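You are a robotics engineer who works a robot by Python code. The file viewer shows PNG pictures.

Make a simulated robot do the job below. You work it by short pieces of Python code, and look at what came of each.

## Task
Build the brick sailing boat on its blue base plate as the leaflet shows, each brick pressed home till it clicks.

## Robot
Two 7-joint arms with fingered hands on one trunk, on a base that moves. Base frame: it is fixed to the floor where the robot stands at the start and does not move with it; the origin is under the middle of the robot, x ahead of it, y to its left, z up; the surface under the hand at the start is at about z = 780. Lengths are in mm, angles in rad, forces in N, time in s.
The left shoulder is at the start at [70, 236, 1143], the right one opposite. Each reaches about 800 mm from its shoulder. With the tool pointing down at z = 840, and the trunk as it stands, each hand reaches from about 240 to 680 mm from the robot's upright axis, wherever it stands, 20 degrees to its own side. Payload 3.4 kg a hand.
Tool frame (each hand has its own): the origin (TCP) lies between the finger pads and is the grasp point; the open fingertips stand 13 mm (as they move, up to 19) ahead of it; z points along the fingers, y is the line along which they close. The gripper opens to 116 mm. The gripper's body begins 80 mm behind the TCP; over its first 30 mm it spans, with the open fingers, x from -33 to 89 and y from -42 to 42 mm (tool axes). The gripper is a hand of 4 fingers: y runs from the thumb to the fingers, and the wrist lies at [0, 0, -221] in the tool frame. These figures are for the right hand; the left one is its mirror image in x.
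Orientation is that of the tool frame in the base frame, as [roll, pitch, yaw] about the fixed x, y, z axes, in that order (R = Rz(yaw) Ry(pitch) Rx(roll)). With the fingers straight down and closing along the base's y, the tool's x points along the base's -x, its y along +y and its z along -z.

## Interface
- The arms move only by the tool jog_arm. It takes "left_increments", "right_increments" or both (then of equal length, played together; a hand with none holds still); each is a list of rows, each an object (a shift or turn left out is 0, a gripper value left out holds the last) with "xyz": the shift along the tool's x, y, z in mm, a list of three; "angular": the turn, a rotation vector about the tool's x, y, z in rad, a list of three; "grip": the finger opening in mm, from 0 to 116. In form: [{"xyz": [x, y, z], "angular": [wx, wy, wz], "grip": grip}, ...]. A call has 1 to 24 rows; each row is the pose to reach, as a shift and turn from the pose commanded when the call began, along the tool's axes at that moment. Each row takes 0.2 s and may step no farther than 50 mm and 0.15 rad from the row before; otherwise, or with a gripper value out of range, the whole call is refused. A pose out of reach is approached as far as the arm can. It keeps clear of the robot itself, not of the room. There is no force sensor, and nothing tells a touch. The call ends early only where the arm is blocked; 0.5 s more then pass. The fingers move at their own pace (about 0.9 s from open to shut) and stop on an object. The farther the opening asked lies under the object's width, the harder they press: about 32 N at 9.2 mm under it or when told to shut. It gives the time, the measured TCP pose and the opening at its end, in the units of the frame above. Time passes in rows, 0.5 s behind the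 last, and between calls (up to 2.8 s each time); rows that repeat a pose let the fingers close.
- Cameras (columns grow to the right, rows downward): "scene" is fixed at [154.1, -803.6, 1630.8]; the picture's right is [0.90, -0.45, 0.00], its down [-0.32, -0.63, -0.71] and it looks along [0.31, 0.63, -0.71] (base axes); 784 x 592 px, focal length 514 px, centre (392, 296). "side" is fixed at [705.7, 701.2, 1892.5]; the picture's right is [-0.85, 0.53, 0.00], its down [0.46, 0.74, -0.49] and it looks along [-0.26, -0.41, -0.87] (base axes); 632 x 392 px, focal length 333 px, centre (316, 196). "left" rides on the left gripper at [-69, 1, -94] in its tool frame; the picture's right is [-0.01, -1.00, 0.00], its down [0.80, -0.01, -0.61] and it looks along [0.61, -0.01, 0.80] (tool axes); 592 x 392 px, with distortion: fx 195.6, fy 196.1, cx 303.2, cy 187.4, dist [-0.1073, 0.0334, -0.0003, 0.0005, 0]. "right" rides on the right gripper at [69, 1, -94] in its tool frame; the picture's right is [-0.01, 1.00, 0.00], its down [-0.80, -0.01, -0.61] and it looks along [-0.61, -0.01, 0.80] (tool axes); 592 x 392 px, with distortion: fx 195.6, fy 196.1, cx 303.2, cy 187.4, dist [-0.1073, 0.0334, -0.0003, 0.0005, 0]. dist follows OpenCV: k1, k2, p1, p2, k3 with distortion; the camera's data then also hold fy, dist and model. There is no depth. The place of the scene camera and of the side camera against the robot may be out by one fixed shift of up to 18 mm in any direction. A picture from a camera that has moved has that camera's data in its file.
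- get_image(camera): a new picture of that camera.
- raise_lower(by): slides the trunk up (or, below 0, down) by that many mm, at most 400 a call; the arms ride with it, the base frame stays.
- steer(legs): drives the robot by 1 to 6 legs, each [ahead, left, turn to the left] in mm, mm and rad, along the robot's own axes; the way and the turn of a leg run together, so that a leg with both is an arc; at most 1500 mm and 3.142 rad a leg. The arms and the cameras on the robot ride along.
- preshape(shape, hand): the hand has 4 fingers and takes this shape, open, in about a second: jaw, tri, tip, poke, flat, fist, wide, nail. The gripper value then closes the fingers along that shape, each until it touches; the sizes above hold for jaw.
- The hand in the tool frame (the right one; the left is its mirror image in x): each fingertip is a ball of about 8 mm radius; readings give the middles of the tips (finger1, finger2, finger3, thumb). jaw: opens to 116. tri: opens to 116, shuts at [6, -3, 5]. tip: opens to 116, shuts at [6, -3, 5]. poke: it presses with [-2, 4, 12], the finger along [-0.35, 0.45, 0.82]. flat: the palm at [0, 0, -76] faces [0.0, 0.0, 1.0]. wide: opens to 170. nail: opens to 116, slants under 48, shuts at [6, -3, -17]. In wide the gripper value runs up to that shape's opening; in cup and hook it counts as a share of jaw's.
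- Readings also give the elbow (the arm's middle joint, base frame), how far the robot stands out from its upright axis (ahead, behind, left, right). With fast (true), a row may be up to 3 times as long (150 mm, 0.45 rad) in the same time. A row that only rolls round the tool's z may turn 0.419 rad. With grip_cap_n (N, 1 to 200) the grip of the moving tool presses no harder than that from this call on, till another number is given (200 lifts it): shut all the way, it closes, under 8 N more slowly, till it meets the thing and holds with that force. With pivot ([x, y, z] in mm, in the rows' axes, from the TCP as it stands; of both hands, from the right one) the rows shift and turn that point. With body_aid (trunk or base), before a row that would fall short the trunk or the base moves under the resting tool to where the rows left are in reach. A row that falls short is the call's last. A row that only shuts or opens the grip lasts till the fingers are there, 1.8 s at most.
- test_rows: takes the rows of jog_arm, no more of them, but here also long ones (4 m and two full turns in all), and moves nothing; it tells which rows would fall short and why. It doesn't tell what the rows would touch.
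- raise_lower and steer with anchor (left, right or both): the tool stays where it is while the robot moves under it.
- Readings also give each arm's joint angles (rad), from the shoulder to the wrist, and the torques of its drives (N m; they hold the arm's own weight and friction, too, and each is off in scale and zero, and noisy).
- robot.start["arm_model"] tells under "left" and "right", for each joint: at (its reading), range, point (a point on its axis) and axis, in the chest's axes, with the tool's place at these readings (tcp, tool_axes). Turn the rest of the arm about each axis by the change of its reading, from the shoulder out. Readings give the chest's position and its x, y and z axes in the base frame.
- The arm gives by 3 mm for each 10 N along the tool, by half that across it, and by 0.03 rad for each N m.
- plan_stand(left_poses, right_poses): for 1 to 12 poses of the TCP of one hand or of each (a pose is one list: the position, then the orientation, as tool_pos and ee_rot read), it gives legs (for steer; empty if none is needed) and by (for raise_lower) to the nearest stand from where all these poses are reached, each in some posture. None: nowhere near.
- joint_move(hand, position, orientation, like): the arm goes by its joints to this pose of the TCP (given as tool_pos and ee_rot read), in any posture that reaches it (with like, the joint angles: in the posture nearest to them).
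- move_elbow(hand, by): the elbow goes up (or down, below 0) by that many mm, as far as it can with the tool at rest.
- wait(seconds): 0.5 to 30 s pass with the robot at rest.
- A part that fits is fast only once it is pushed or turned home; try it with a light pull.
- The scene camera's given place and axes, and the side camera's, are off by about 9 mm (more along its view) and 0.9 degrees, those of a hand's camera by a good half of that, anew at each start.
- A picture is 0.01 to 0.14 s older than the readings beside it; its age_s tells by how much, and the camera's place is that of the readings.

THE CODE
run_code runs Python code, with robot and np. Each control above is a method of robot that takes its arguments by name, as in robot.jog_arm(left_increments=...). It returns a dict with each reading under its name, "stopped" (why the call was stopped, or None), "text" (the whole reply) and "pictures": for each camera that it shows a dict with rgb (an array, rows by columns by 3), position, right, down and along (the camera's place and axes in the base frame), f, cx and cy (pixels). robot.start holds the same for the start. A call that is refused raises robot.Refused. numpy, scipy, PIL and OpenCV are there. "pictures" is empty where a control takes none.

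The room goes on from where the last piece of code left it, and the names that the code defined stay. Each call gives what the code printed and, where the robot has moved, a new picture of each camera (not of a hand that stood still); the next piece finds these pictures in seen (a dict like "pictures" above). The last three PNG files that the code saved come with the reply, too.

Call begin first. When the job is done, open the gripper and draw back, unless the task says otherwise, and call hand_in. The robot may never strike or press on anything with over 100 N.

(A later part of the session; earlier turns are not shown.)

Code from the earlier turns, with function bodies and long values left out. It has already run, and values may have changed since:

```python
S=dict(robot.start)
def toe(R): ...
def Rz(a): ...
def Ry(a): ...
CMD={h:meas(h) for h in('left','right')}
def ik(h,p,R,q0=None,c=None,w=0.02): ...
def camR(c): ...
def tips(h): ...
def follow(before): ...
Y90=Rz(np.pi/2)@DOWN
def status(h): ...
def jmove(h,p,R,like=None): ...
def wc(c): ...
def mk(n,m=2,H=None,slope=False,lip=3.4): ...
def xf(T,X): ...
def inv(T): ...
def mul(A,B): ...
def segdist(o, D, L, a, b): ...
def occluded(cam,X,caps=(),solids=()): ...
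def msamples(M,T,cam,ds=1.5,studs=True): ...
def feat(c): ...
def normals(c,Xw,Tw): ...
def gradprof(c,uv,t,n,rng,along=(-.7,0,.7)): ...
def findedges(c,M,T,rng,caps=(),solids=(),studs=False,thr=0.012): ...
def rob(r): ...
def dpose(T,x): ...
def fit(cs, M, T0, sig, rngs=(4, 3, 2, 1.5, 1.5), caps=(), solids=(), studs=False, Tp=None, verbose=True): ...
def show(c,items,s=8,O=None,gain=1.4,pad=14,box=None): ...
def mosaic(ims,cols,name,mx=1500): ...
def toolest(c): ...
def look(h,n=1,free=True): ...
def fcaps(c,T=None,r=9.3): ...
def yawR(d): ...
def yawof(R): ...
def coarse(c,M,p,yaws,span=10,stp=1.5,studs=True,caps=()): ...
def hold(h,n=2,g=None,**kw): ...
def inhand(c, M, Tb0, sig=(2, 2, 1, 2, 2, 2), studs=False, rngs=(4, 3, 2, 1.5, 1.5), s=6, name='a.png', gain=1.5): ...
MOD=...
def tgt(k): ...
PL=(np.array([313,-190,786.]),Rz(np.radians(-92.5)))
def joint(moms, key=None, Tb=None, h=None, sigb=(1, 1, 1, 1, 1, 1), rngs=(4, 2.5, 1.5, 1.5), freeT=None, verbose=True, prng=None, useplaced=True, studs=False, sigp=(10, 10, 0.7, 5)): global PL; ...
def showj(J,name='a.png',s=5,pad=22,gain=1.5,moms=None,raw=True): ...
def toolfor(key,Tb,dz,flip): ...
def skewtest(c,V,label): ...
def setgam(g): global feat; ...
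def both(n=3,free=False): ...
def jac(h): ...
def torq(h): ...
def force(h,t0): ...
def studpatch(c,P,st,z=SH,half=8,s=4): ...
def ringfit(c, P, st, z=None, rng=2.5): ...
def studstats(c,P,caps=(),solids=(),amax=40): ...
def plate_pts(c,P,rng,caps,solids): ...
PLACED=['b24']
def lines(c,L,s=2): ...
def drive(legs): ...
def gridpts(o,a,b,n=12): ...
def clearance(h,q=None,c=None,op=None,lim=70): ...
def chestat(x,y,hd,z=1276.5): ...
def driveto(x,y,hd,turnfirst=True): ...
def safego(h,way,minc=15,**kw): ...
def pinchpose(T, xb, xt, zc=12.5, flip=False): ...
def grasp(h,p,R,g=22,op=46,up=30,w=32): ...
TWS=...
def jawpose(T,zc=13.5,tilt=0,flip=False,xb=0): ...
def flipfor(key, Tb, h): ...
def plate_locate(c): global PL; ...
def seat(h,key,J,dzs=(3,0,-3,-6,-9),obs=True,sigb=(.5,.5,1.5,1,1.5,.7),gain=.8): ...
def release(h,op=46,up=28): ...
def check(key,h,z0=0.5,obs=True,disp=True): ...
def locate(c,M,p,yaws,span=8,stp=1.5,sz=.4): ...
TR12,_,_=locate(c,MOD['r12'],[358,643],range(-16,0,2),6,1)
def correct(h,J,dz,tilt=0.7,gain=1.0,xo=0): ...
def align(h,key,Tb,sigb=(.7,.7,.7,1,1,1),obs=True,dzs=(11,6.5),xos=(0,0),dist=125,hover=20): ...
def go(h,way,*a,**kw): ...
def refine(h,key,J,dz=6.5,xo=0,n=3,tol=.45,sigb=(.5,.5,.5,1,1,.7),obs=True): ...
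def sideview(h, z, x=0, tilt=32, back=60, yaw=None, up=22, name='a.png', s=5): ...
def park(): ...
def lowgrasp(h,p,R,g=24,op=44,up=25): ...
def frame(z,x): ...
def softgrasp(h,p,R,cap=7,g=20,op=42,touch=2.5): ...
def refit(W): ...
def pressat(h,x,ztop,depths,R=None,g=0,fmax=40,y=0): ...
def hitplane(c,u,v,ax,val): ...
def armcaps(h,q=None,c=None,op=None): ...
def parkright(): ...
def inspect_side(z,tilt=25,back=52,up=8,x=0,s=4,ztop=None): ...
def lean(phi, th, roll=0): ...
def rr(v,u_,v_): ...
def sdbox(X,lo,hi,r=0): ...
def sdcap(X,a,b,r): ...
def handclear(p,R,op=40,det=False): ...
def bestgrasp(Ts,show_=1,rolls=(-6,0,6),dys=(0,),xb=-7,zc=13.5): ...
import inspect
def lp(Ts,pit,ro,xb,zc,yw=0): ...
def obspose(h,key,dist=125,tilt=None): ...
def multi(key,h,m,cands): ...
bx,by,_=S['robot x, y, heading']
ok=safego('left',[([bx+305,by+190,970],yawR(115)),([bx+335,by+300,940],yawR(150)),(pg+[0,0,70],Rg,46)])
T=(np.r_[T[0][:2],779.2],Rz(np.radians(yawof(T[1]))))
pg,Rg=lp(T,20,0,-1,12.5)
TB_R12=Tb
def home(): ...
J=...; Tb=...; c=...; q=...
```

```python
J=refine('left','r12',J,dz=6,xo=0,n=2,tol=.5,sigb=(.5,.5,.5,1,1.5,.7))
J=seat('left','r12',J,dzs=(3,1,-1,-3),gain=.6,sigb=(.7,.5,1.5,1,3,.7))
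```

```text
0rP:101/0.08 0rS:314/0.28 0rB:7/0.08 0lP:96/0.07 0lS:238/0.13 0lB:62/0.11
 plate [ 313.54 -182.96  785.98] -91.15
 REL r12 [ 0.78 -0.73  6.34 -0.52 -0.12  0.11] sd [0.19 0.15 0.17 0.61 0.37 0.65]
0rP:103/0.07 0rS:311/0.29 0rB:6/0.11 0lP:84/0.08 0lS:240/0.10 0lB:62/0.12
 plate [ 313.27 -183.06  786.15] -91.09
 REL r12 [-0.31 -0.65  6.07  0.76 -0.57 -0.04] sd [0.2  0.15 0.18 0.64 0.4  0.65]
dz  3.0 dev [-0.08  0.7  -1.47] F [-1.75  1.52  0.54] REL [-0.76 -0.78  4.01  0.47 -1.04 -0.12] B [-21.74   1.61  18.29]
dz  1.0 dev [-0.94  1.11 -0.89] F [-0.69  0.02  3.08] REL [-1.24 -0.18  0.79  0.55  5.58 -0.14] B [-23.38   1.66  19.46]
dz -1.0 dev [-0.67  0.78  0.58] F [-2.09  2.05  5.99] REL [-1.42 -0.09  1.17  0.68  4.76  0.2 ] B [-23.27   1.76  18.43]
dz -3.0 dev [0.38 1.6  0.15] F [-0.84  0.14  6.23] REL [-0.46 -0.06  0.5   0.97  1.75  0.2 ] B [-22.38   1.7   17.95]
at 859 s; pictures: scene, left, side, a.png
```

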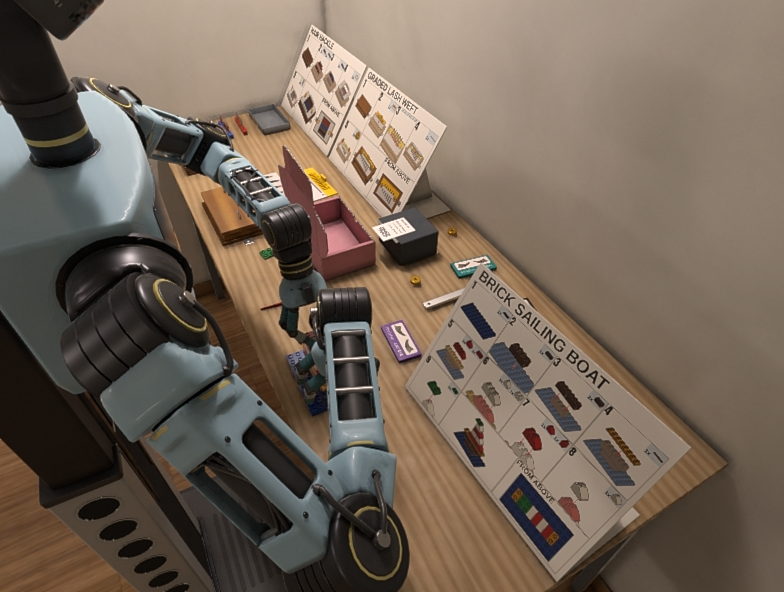

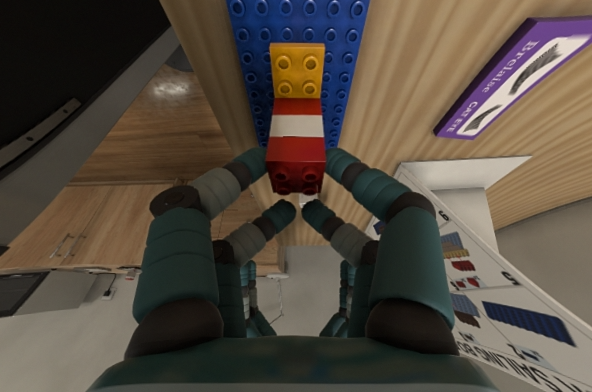

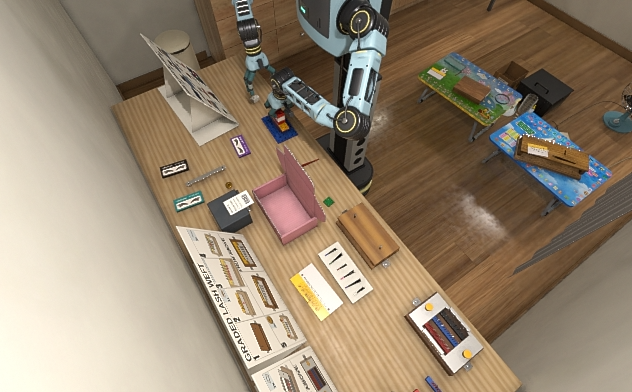

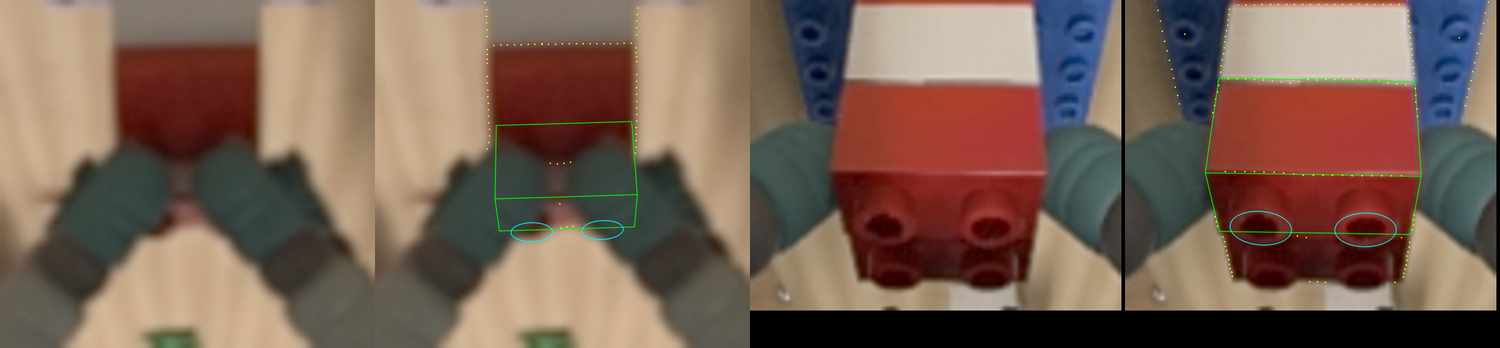

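```python
release('left',46,28)
go('left',[(xf(PL,[-5,0,83.2+19.2+4.5+13.4+32]),PL[1]@np.diag([1.,-1,-1]))],step=12,quiet=True)
m=both(3,free=True);J2=multi('r12','left',m,[(0.5,0)])
pressat('left',-4.5,83.2+19.2+4.5,[-1,2,5,8],g=2)
go('left',[(CMD['left'][0]+PL[1]@[-25,0,10],None,60)],quiet=True)
m=both(3,free=True);J2=multi('r12','left',m,[(0,0)]);showj(J2)
```

```text
0rP:94/0.06 0rS:377/0.27 0rB:40/0.85 0lP:137/0.07 0lS:408/0.16 0lB:107/0.10
 plate [ 313.58 -183.06  786.4 ] -90.91
 REL r12 [ 0.05 -0.02  1.07  0.94 -1.02  0.25] sd [0.14 0.17 0.26 0.6  0.42 0.44]
d  -1.0 tool z 1.1 lat [-0.08 -1.42] F [ 0.17 -0.3  -0.07]
d   2.0 tool z 1.4 lat [ 0.18 -1.58] F [-2.27 -0.76  4.69]
d   5.0 tool z 1.0 lat [ 0.01 -1.55] F [-1.11 -0.08 12.8 ]
d   8.0 tool z -0.3 lat [ 0.01 -1.54] F [-3.18  1.71 18.53]
0rP:90/0.07 0rS:369/0.27 0rB:19/0.19 0lP:111/0.07 0lS:381/0.15 0lB:76/0.17
 plate [ 313.98 -183.6   786.48] -91.05
 REL r12 [-0.19 -0.03 -0.35  0.01  1.28 -0.35] sd [0.5  0.2  0.37 0.69 1.51 0.6 ]
at 874 s; pictures: scene, left, side, a.png
```

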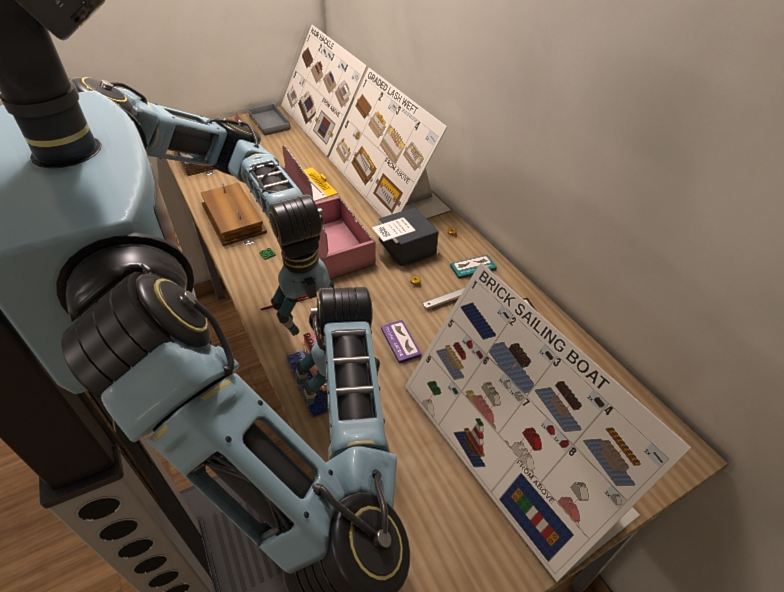

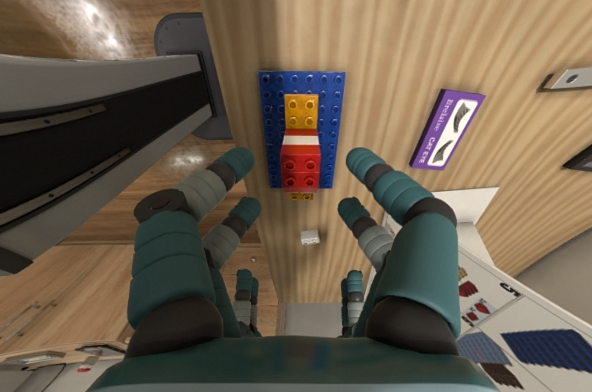

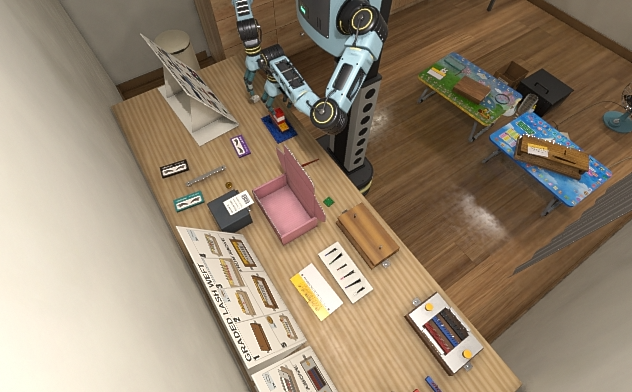

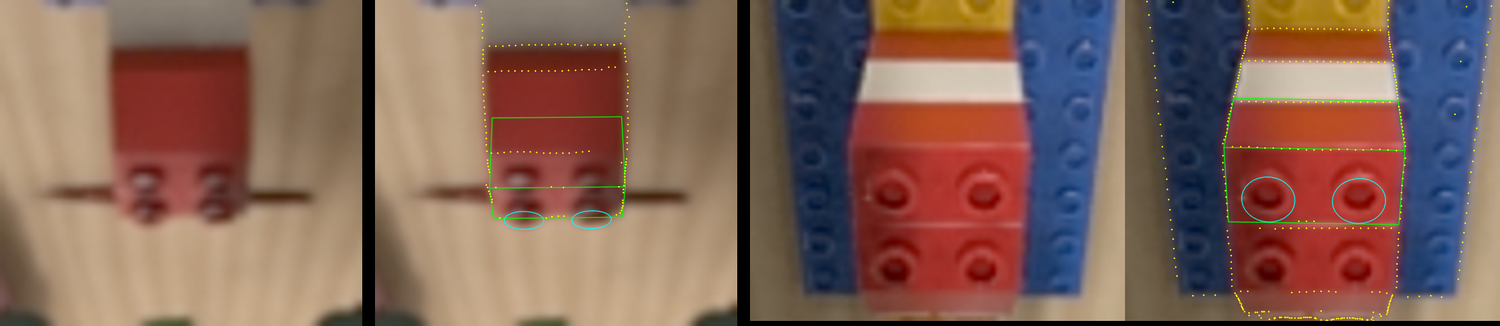

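```python
PLACED.append('r12')
def parkright():
    pr=CMD['right'][0];bx,by,_=S['robot x, y, heading']
    if pr[1]>by-250: go('right',[(np.r_[bx+310,pr[1]-50,max(pr[2],945)],None,46),([bx+315,by-230,955],Y90),([bx+300,by-300,975],Y90)],quiet=True)
parkright()
go('left',[(CMD['left'][0]+[0,0,25],None)],quiet=True)
driveto(-20,-190,0)
cc=inspect_side(83,tilt=30,back=58,ztop=125,s=5)
```

```text
base [-20.3, -189.3, 0.0] chest [-18.1, -190.7, 1281.6] [367.0, 263.0, 409.0, 577.0]
0lP:81/0.08 0lS:945/0.25
 plate [ 313.7  -183.41  786.77] -90.97
at 888 s; pictures: scene, right, left, side, a.png
```

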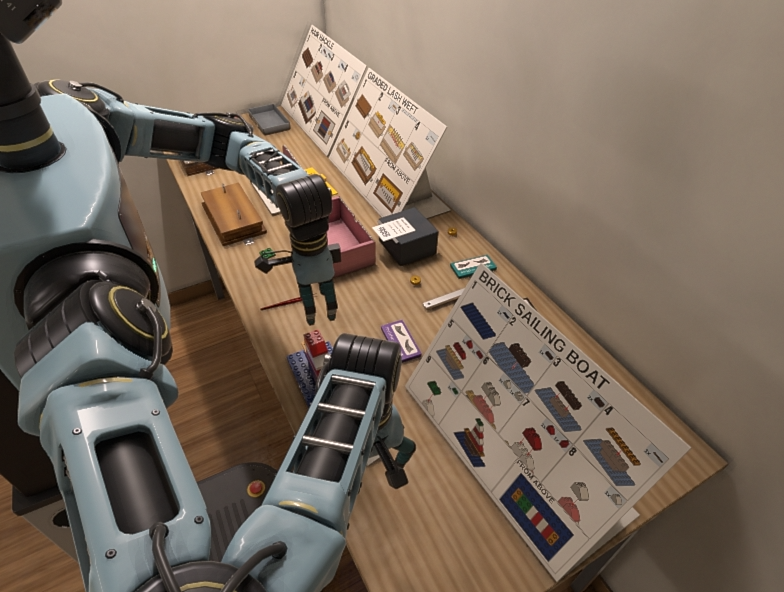

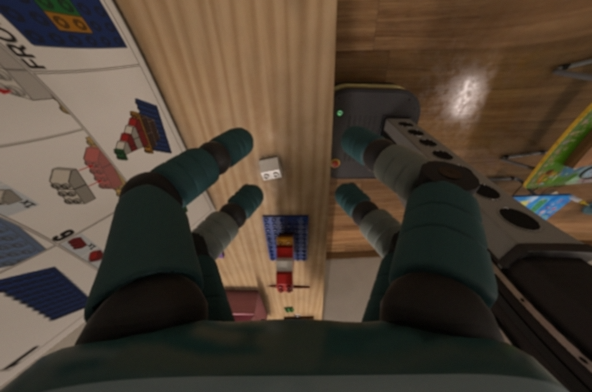

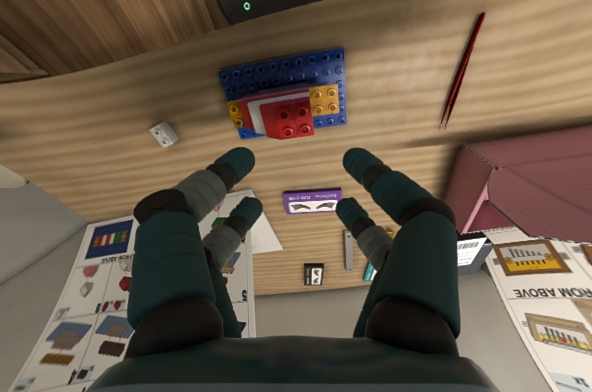

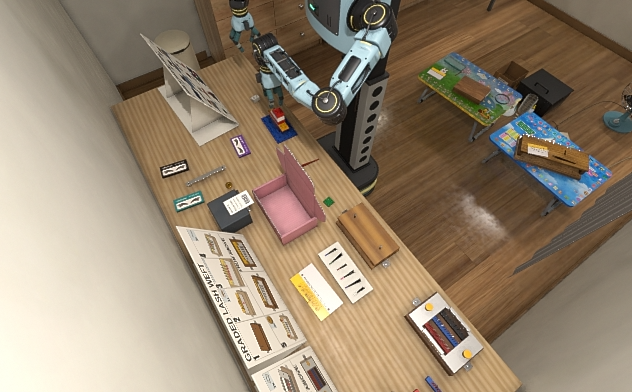

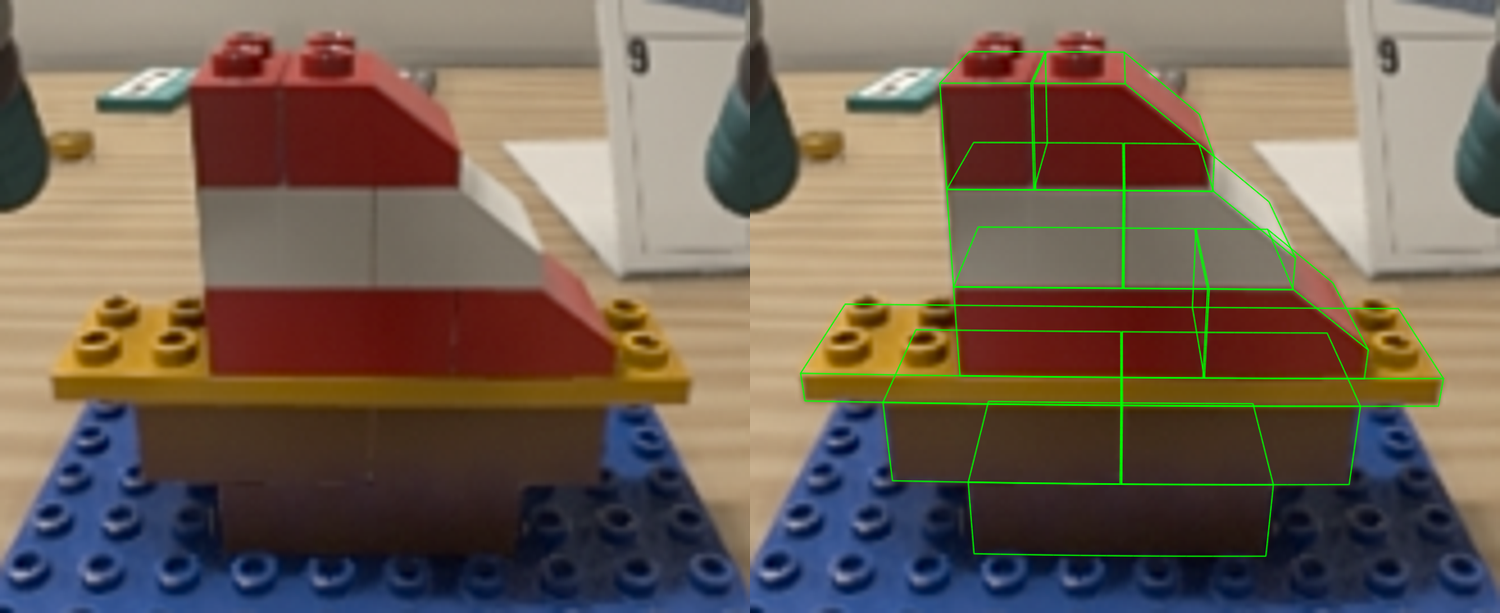

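```python
go('left',[([310,-170,985],yawR(130),46),([300,-150,990],yawR(101))],quiet=True)
driveto(12,-285,0)
pg,Rg=pinchpose(TWS,-1.5,-19,12)
ok=safego('left',[(pg+[0,0,175],Rg,46),(pg+[0,0,70],Rg,46)])
if ok:
    c=look('left',3);T,O,q=locate(c,MOD['ws2'],TWS[0],[-79],9,1.5);print(T[0],yawof(T[1]),q)
    mosaic(show(c,[(MOD['ws2'],T)],6,O,1.2),2,'a.png')
```

```text
base [12.3, -289.8, -0.004] chest [15.3, -290.0, 1281.6] [389.0, 263.0, 405.0, 577.0]
left t 896.9 pos [ 333.6 -400.2  865.4] err [ 0.48  1.29 -0.78] rerr [ 0.17  0.19 -0.  ] open 46.5 q [ 1.03 -0.06 -1.69  1.47  1.04 -1.45 -1.35] chest z 1281.8
  clear {} elbow [315.6, -97.6, 1140.6]
 fit p [ 329.34 -383.76  779.34] rpy [ -0.    -0.04 -78.83] n 148 inl 128 med 0.09 sd [0.06 0.11 0.29 0.1  0.1  0.3 ]
[ 329.34 -383.76  779.34] -78.82821236204151 0.8648648648648649
at 897 s; pictures: scene, right, left, side, a.png
```

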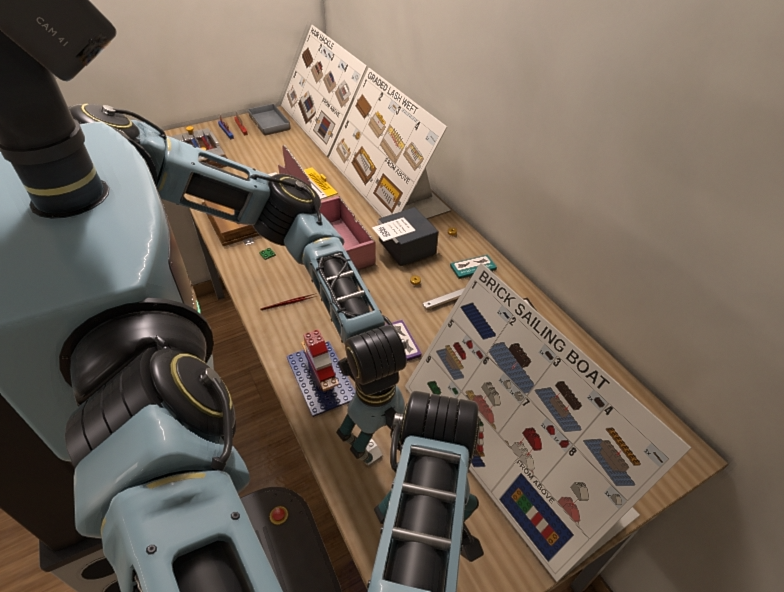

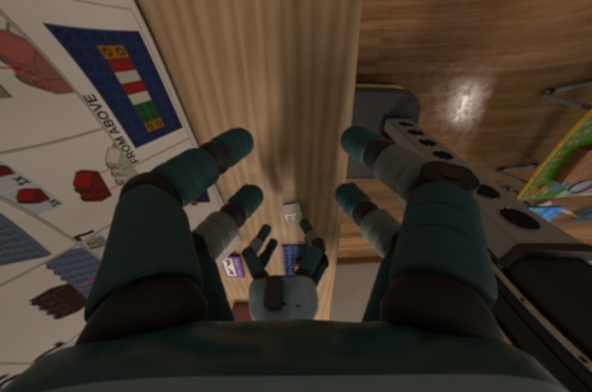

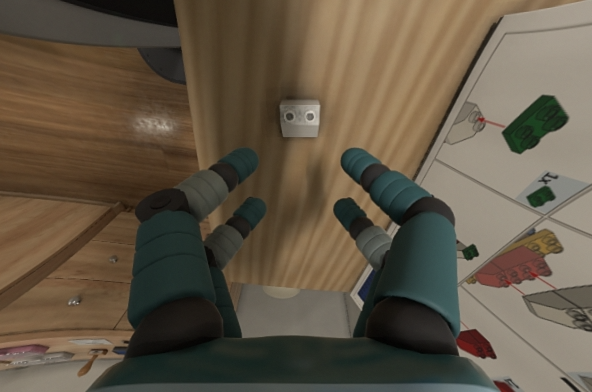

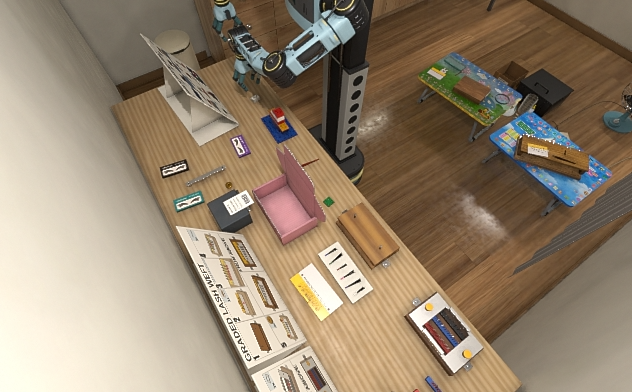

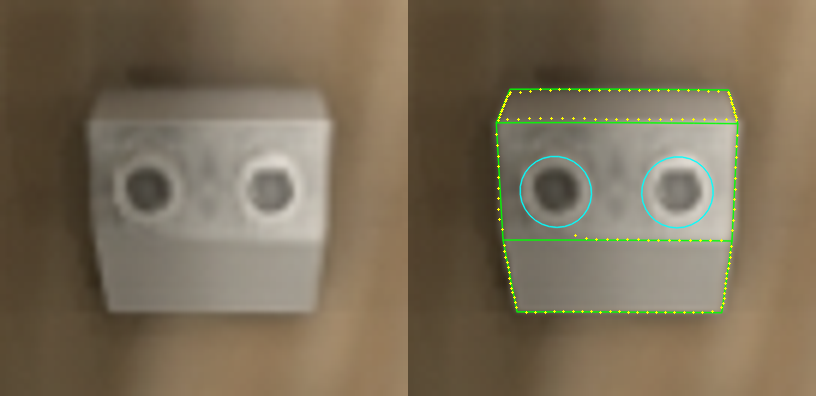

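```python
T=(np.r_[T[0][:2],779.3],Rz(np.radians(yawof(T[1]))));pg,Rg=pinchpose(T,-2,-19,12)
c=grasp('left',pg,Rg,g=20,up=45)
Tb=inhand(c,MOD['ws2'],mul(inv((pg,Rg)),T),sig=(2,2,2,3,4,3),gain=1.2);print(Tb[0],np.degrees(toe(mul(c['T'],Tb)[1])))
print('tips in brick frame',xf(inv(Tb),np.array(tips('left'))));TB_WS2=Tb
```

```text
left t 902.7 pos [ 333.7 -400.6  796.6] err [ 1.07 -0.16  0.8 ] rerr [-0.07 -0.22 -0.18] open 22.1 q [ 0.92 -0.11 -1.76  1.26  0.96 -1.3  -1.43] chest z 1281.8
[[-19.0, 22.6, 5.3], [18.7, 5.6, 0.1], [19.8, -6.5, -0.3], [-19.6, -19.9, 4.1]]
 fit p [ 17.88   1.38 -15.89] rpy [   0.7    -0.03 -179.67] n 128 inl 118 med 0.1 sd [0.12 0.08 0.2  0.37 0.21 0.23]
[-17.88   1.38  15.89] [  0.86  -0.13 -78.67]
tips in brick frame [[ -1.24 -21.08  10.85]
 [ 37.23 -10.17  13.79]
 [ 36.95  12.04  13.72]
 [ -1.49  21.62  10.63]]
at 905 s; pictures: scene, left, side, a.png
```

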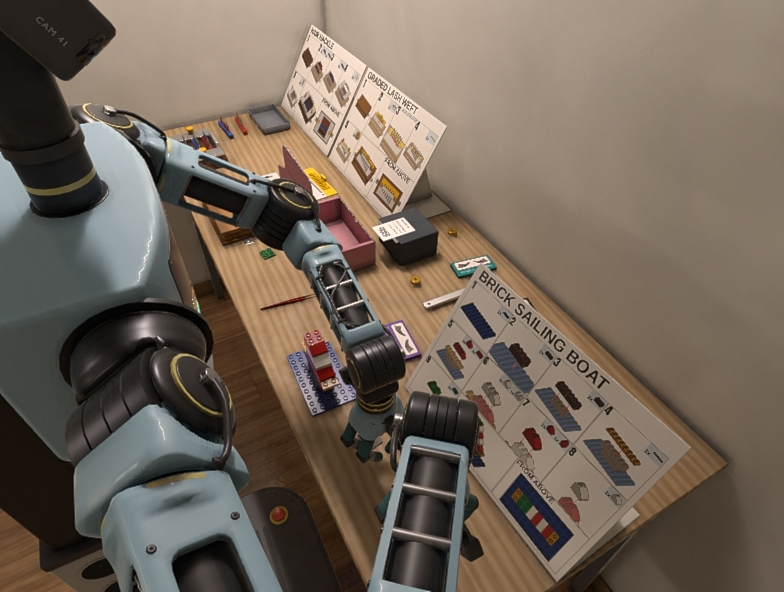

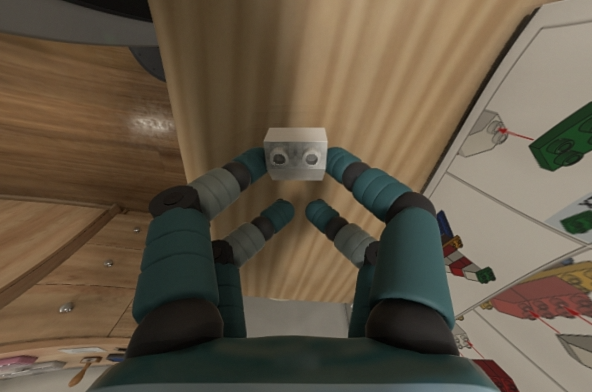

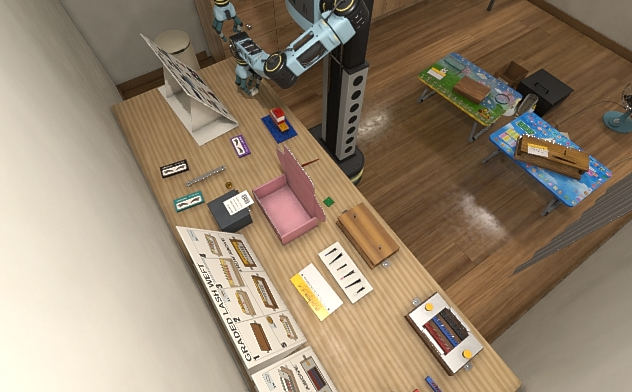

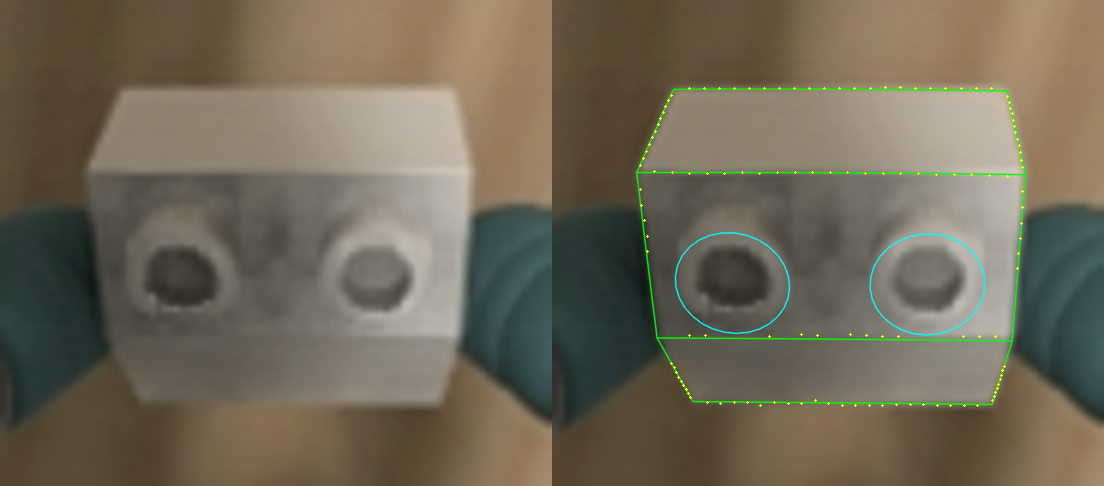

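```python
safego('left',[([330,-390,900],Rg),([325,-330,975],Rg),([316,-280,985],yawR(92))])
driveto(12,-190,0)
OT,OZ=20,30
po,Ro=obspose('right','ws2',145)
safego('right',[([325,-440,945],Y90@Ry(np.radians(-10)),70),(po+[0,-25,10],Ro,100)])
J=align('left','ws2',Tb,dist=145,hover=22,sigb=(.7,.7,.7,1,2,1))
```

```text
left t 908.9 pos [ 317.3 -281.6  986.6] err [ 1.3 -1.6  1.6] rerr [0.05 0.09 0.45] open 22.1 q [ 1.2   0.39 -1.51  2.12  1.23 -1.67 -1.39] chest z 1282.1
  clear {} elbow [331.6, 23.5, 1186.8]
base [8.0, -192.6, -0.004] chest [15.4, -192.6, 1282.6] [386.0, 263.0, 367.0, 577.0]
right t 915.5 pos [ 314.1 -336.6  930.1] err [2.59 0.79 0.93] rerr [0.   0.35 0.  ] open 98.8 q [ 0.46  1.16 -1.    2.37 -2.01  1.2   1.08] chest z 1282.6
  clear {} elbow [151.9, -666.8, 1174.0]
0rP:101/0.07 0rS:436/0.29 0rB:35/0.44 0lP:109/0.05 0lS:335/0.15 0lB:120/0.10
 plate [ 313.98 -183.63  786.63] -90.92
 REL ws2 [ 0.19 -0.22 46.46 -0.87 -0.7   0.2 ] sd [0.15 0.15 0.18 0.34 0.21 0.22]
0rP:98/0.06 0rS:421/0.31 0rB:21/0.34 0lP:106/0.06 0lS:313/0.19 0lB:121/0.12
 plate [ 314.39 -183.48  786.46] -90.93
 REL ws2 [-0.4  -0.63 23.1  -0.39  0.34 -0.02] sd [0.14 0.14 0.19 0.4  0.21 0.26]
0rP:98/0.06 0rS:419/0.31 0rB:24/0.43 0lP:106/0.06 0lS:313/0.19 0lB:120/0.11 1rP:97/0.07 1rS:401/0.28 1rB:30/0.60 1lP:110/0.07 1lS:314/0.12 1lB:120/0.15
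 plate [ 314.2  -183.57  786.2 ] -90.88
 REL ws2 [ 0.55 -0.09 10.3  -0.29  0.12 -0.01] sd [0.1  0.11 0.17 0.29 0.15 0.19]
0rP:97/0.07 0rS:400/0.29 0rB:31/0.62 0lP:110/0.07 0lS:314/0.13 0lB:120/0.14 1rP:101/0.07 1rS:364/0.23 1rB:37/0.63 1lP:111/0.09 1lS:326/0.18 1lB:122/0.15
 plate [ 313.87 -183.51  785.99] -90.83
 REL ws2 [ 1.2   0.04  7.33 -0.3  -0.03  0.01] sd [0.11 0.1  0.18 0.27 0.16 0.18]
at 921 s; pictures: scene, right, left, side, a.png
```

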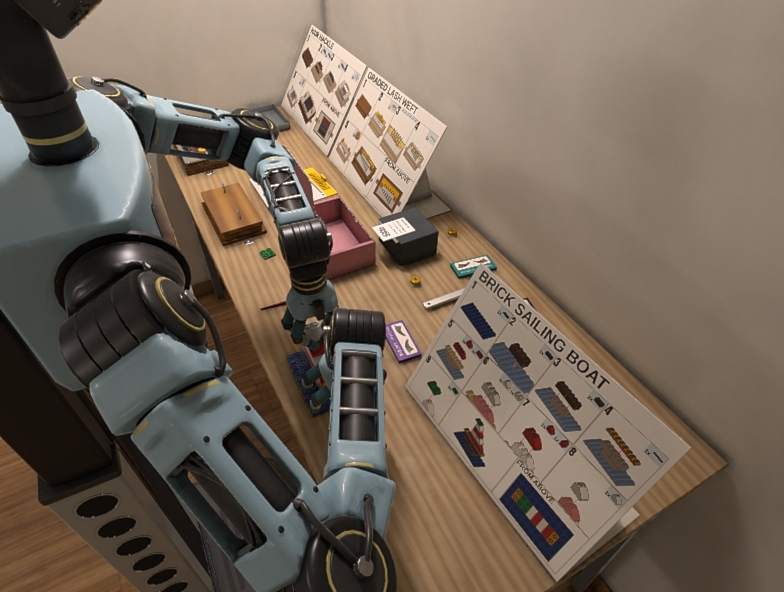

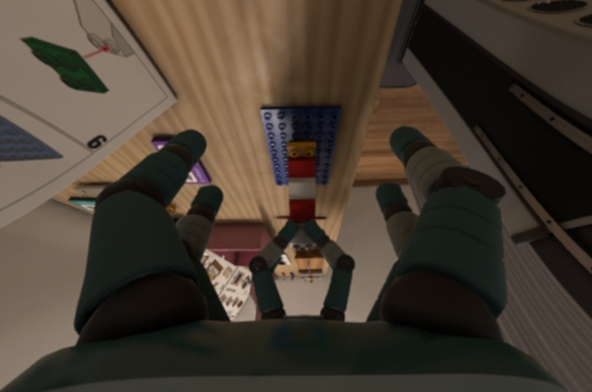

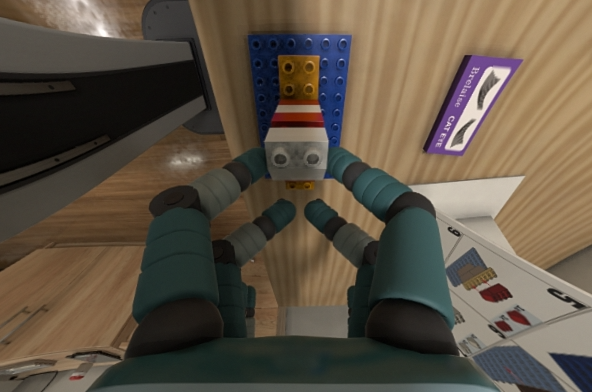

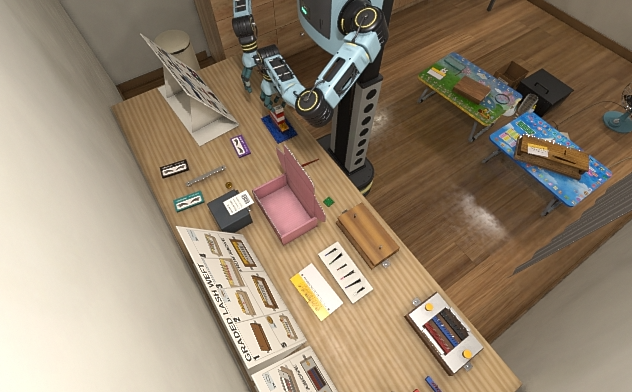

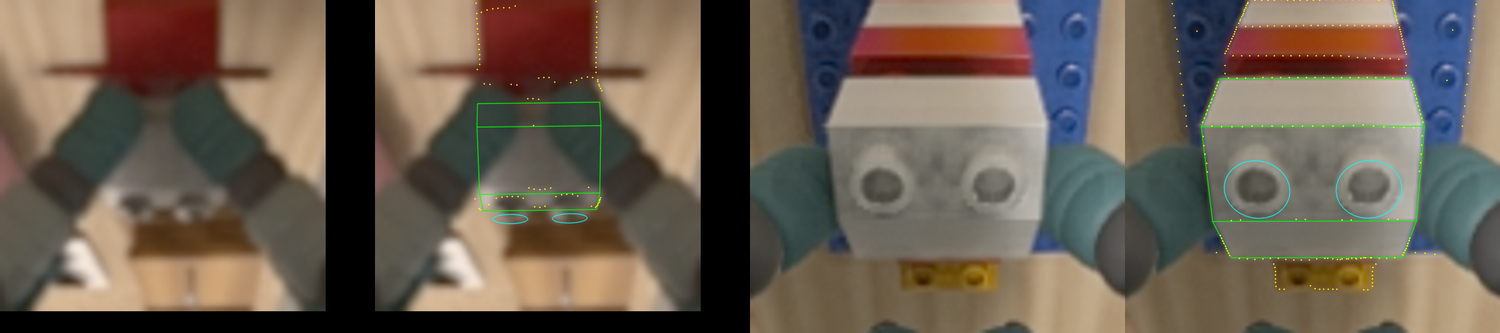

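```python
J=refine('left','ws2',J,dz=6,xo=0,n=3,tol=.45)
J=seat('left','ws2',J,dzs=(3,1,-1,-3),gain=.6,sigb=(.6,.5,1.5,1,3,.7))
```

```text
0rP:101/0.07 0rS:369/0.24 0rB:38/0.72 0lP:111/0.08 0lS:358/0.17 0lB:113/0.10
 plate [ 314.08 -183.53  786.01] -90.84
 REL ws2 [ 0.28  0.73  5.11 -0.29  0.22  0.05] sd [0.11 0.12 0.19 0.37 0.23 0.23]
0rP:101/0.06 0rS:368/0.24 0rB:36/0.44 0lP:111/0.08 0lS:357/0.16 0lB:119/0.10
 plate [ 314.   -183.49  786.12] -90.9
 REL ws2 [-0.49 -0.07  5.81  0.1   0.16 -0.34] sd [0.11 0.12 0.19 0.37 0.23 0.24]
0rP:100/0.05 0rS:371/0.23 0rB:33/0.62 0lP:111/0.07 0lS:337/0.15 0lB:110/0.10
 plate [ 314.04 -183.73  786.21] -90.86
 REL ws2 [-0.68 -0.35  6.71  0.26 -0.   -0.25] sd [0.12 0.12 0.22 0.37 0.24 0.24]
dz  3.0 dev [-0.67 -0.71 -0.19] F [-0.71 -2.49  1.35] REL [-0.   -0.03  3.53 -0.08 -0.86  0.11] B [-17.6    1.3   16.14]
dz  1.0 dev [-0.03 -1.25  1.33] F [-1.48  0.13  4.18] REL [-0.15 -0.01  3.56  0.2  -0.46  0.08] B [-17.88   1.48  15.4 ]
dz -1.0 dev [ 0.34 -0.45  3.1 ] F [-1.14 -1.01  6.33] REL [-0.28  0.02  3.65  0.12  0.01  0.01] B [-17.92   1.58  14.54]
dz -3.0 dev [-0.38 -0.43  2.96] F [ 0.69 -0.26  9.82] REL [-0.1  -0.04  2.89  0.03  0.6  -0.02] B [-17.99   1.05  13.79]
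at 928 s; pictures: scene, left, side, a.png
```

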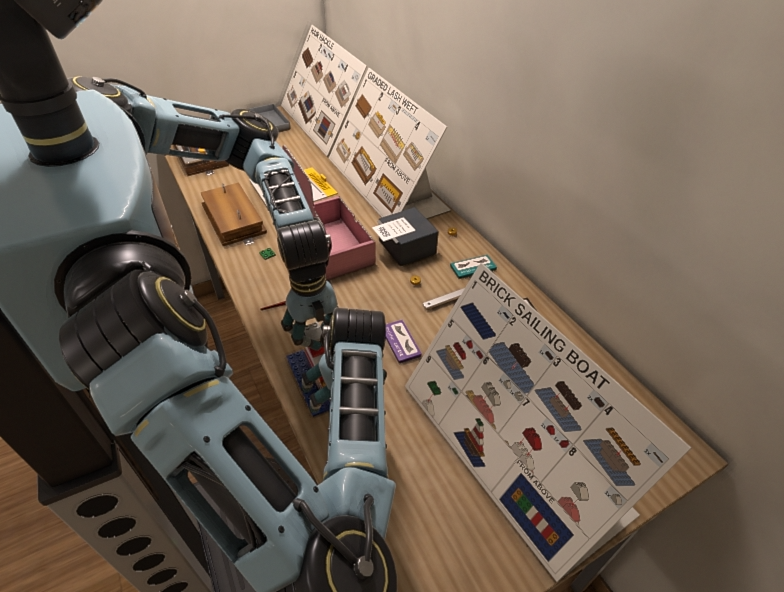

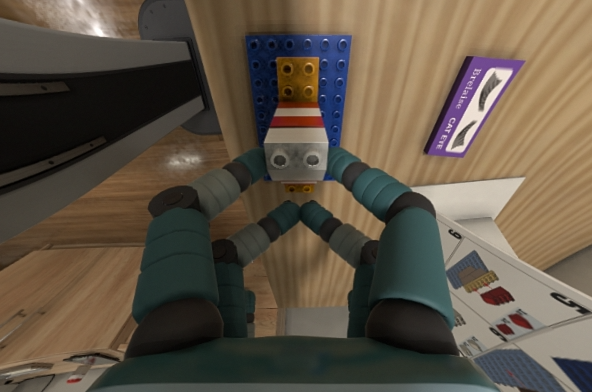

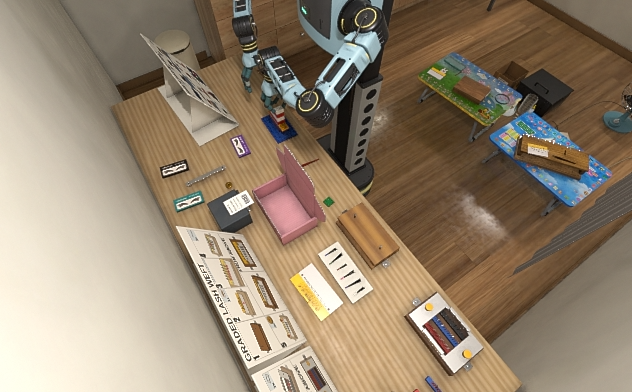

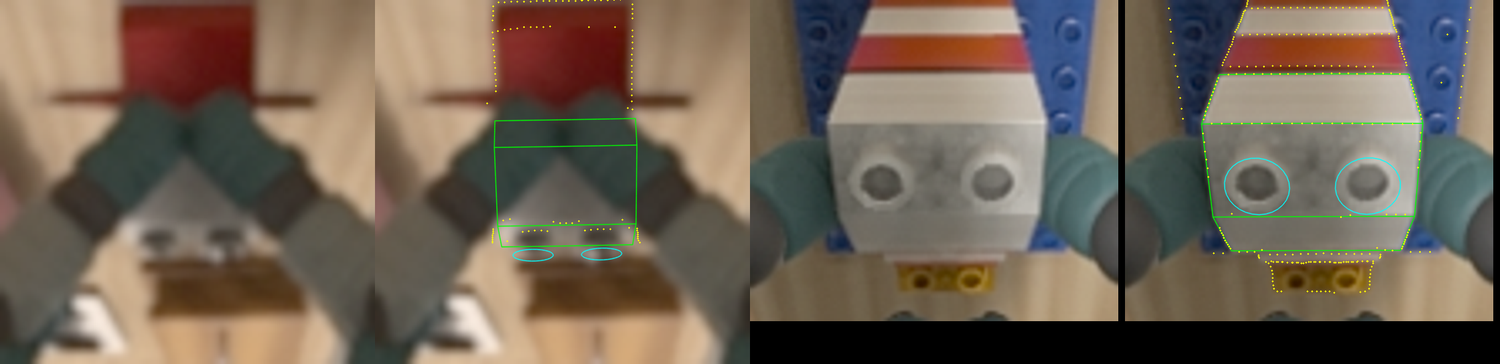

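```python
release('left',46,34)
m=both(3,free=True);J2=multi('ws2','left',m,[(3,0)])
if abs(J2['e'][0])<1.2 and abs(J2['e'][1])<1 and J2['e'][2]<4.3:
    pressat('left',-1.5,102.4+19.2+4.5+2,[-1,2,5,8,11],g=2,fmax=24)
    go('left',[(CMD['left'][0]+PL[1]@[-8,0,10],None,60)],quiet=True)
    m=both(3,free=True);J2=multi('ws2','left',m,[(2,-4),(0,0)])
showj(J2)
```

```text
0rP:96/0.07 0rS:376/0.28 0rB:110/0.19 0lP:138/0.07 0lS:419/0.15 0lB:146/0.07
 plate [ 314.36 -183.95  786.19] -90.85
 REL ws2 [-0.06  0.    2.66  0.12  0.27  0.1 ] sd [0.11 0.12 0.15 0.37 0.26 0.22]
d  -1.0 tool z 1.5 lat [ 0.13 -0.04] F [ 0.41 -0.17 -0.27]
d   2.0 tool z 0.5 lat [ 0.61 -0.07] F [-0.23  0.24  4.69]
d   5.0 tool z -0.5 lat [-0.48  0.81] F [-2.26  2.07  8.62]
d   8.0 tool z -2.4 lat [-0.5  0.3] F [-1.08  2.14 14.95]
d  11.0 tool z -3.7 lat [0.64 0.21] F [-0.92  1.42 16.98]
0rP:103/0.07 0rS:384/0.25 0rB:118/0.16 0lP:139/0.07 0lS:419/0.14 0lB:143/0.06
 plate [ 315.43 -184.5   786.31] -91.03
 REL ws2 [-0.05  0.11  0.06  0.14 -0.39  0.13] sd [0.12 0.12 0.15 0.39 0.29 0.25]
0rP:103/0.07 0rS:384/0.25 0rB:118/0.16 0lP:139/0.07 0lS:419/0.14 0lB:143/0.06
 plate [ 315.43 -184.51  786.31] -91.03
 REL ws2 [-0.05  0.11  0.06  0.15 -0.38  0.12] sd [0.12 0.12 0.15 0.39 0.29 0.25]
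at 941 s; pictures: scene, left, side, a.png
```

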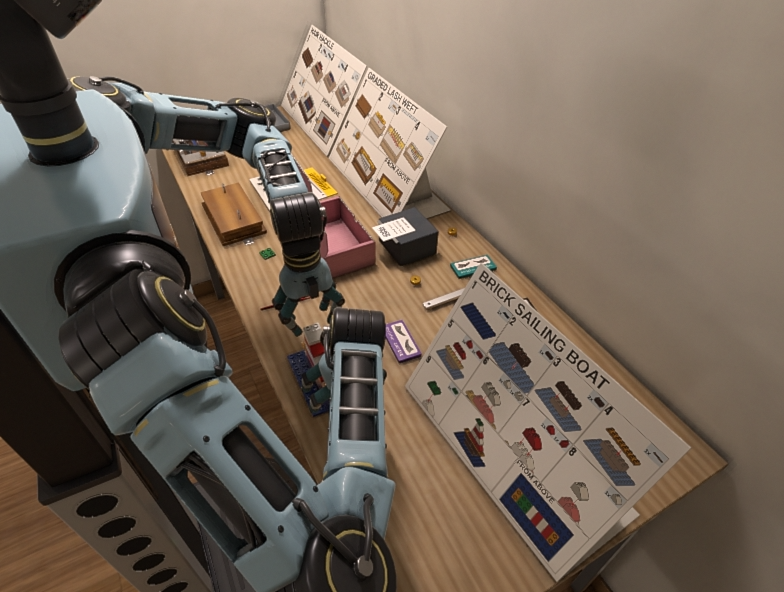

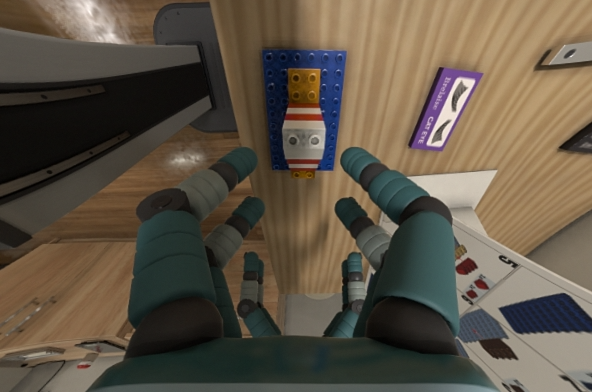

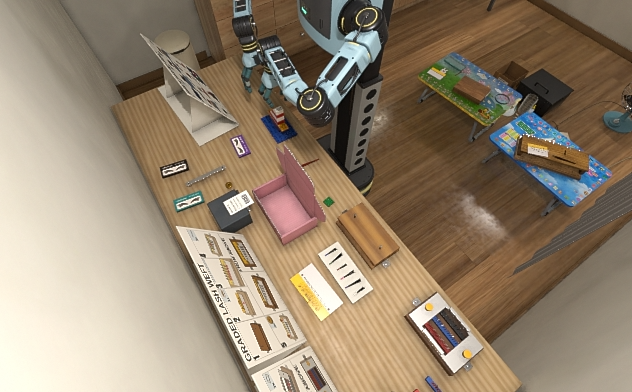

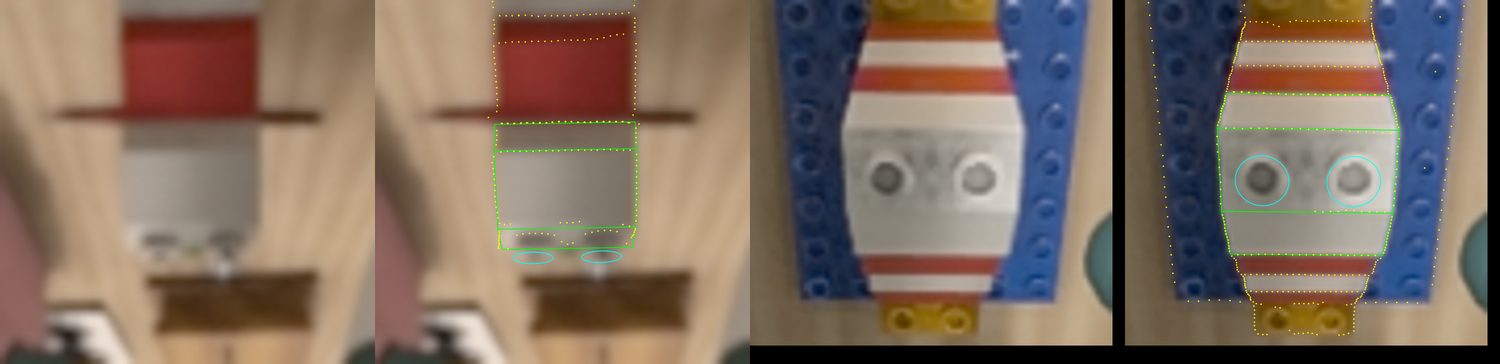

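```python
pressat('left',-3,102.4+19.2+4.5,[2,6,9],g=2,fmax=24)
go('left',[(CMD['left'][0]+PL[1]@[-8,0,12],None,60)],quiet=True)
m=both(3,free=True);J2=multi('ws2','left',m,[(0,0)]);PLACED.append('ws2')
parkright()
go('left',[([318,-130,985],Y90,46),([312,-100,985],Y90)],quiet=True)
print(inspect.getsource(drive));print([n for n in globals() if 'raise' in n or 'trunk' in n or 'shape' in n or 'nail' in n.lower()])
status('left');status('right')
```

```text
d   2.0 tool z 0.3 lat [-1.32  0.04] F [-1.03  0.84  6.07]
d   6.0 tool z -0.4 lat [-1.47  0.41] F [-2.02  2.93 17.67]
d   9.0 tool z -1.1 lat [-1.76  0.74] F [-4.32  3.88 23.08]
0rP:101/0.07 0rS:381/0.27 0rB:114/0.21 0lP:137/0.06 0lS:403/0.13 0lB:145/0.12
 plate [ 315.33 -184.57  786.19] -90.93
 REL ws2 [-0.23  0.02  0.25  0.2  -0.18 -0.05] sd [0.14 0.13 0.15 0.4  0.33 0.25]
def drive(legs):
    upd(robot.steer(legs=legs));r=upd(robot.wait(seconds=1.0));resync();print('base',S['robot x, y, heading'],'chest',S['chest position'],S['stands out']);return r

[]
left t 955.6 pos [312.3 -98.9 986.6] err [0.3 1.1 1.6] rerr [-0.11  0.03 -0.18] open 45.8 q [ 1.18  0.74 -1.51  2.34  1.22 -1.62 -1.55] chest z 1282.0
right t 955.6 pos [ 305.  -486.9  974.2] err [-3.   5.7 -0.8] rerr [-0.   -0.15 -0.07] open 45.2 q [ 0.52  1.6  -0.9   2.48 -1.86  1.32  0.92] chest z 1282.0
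at 956 s; pictures: scene, right, left, side
```

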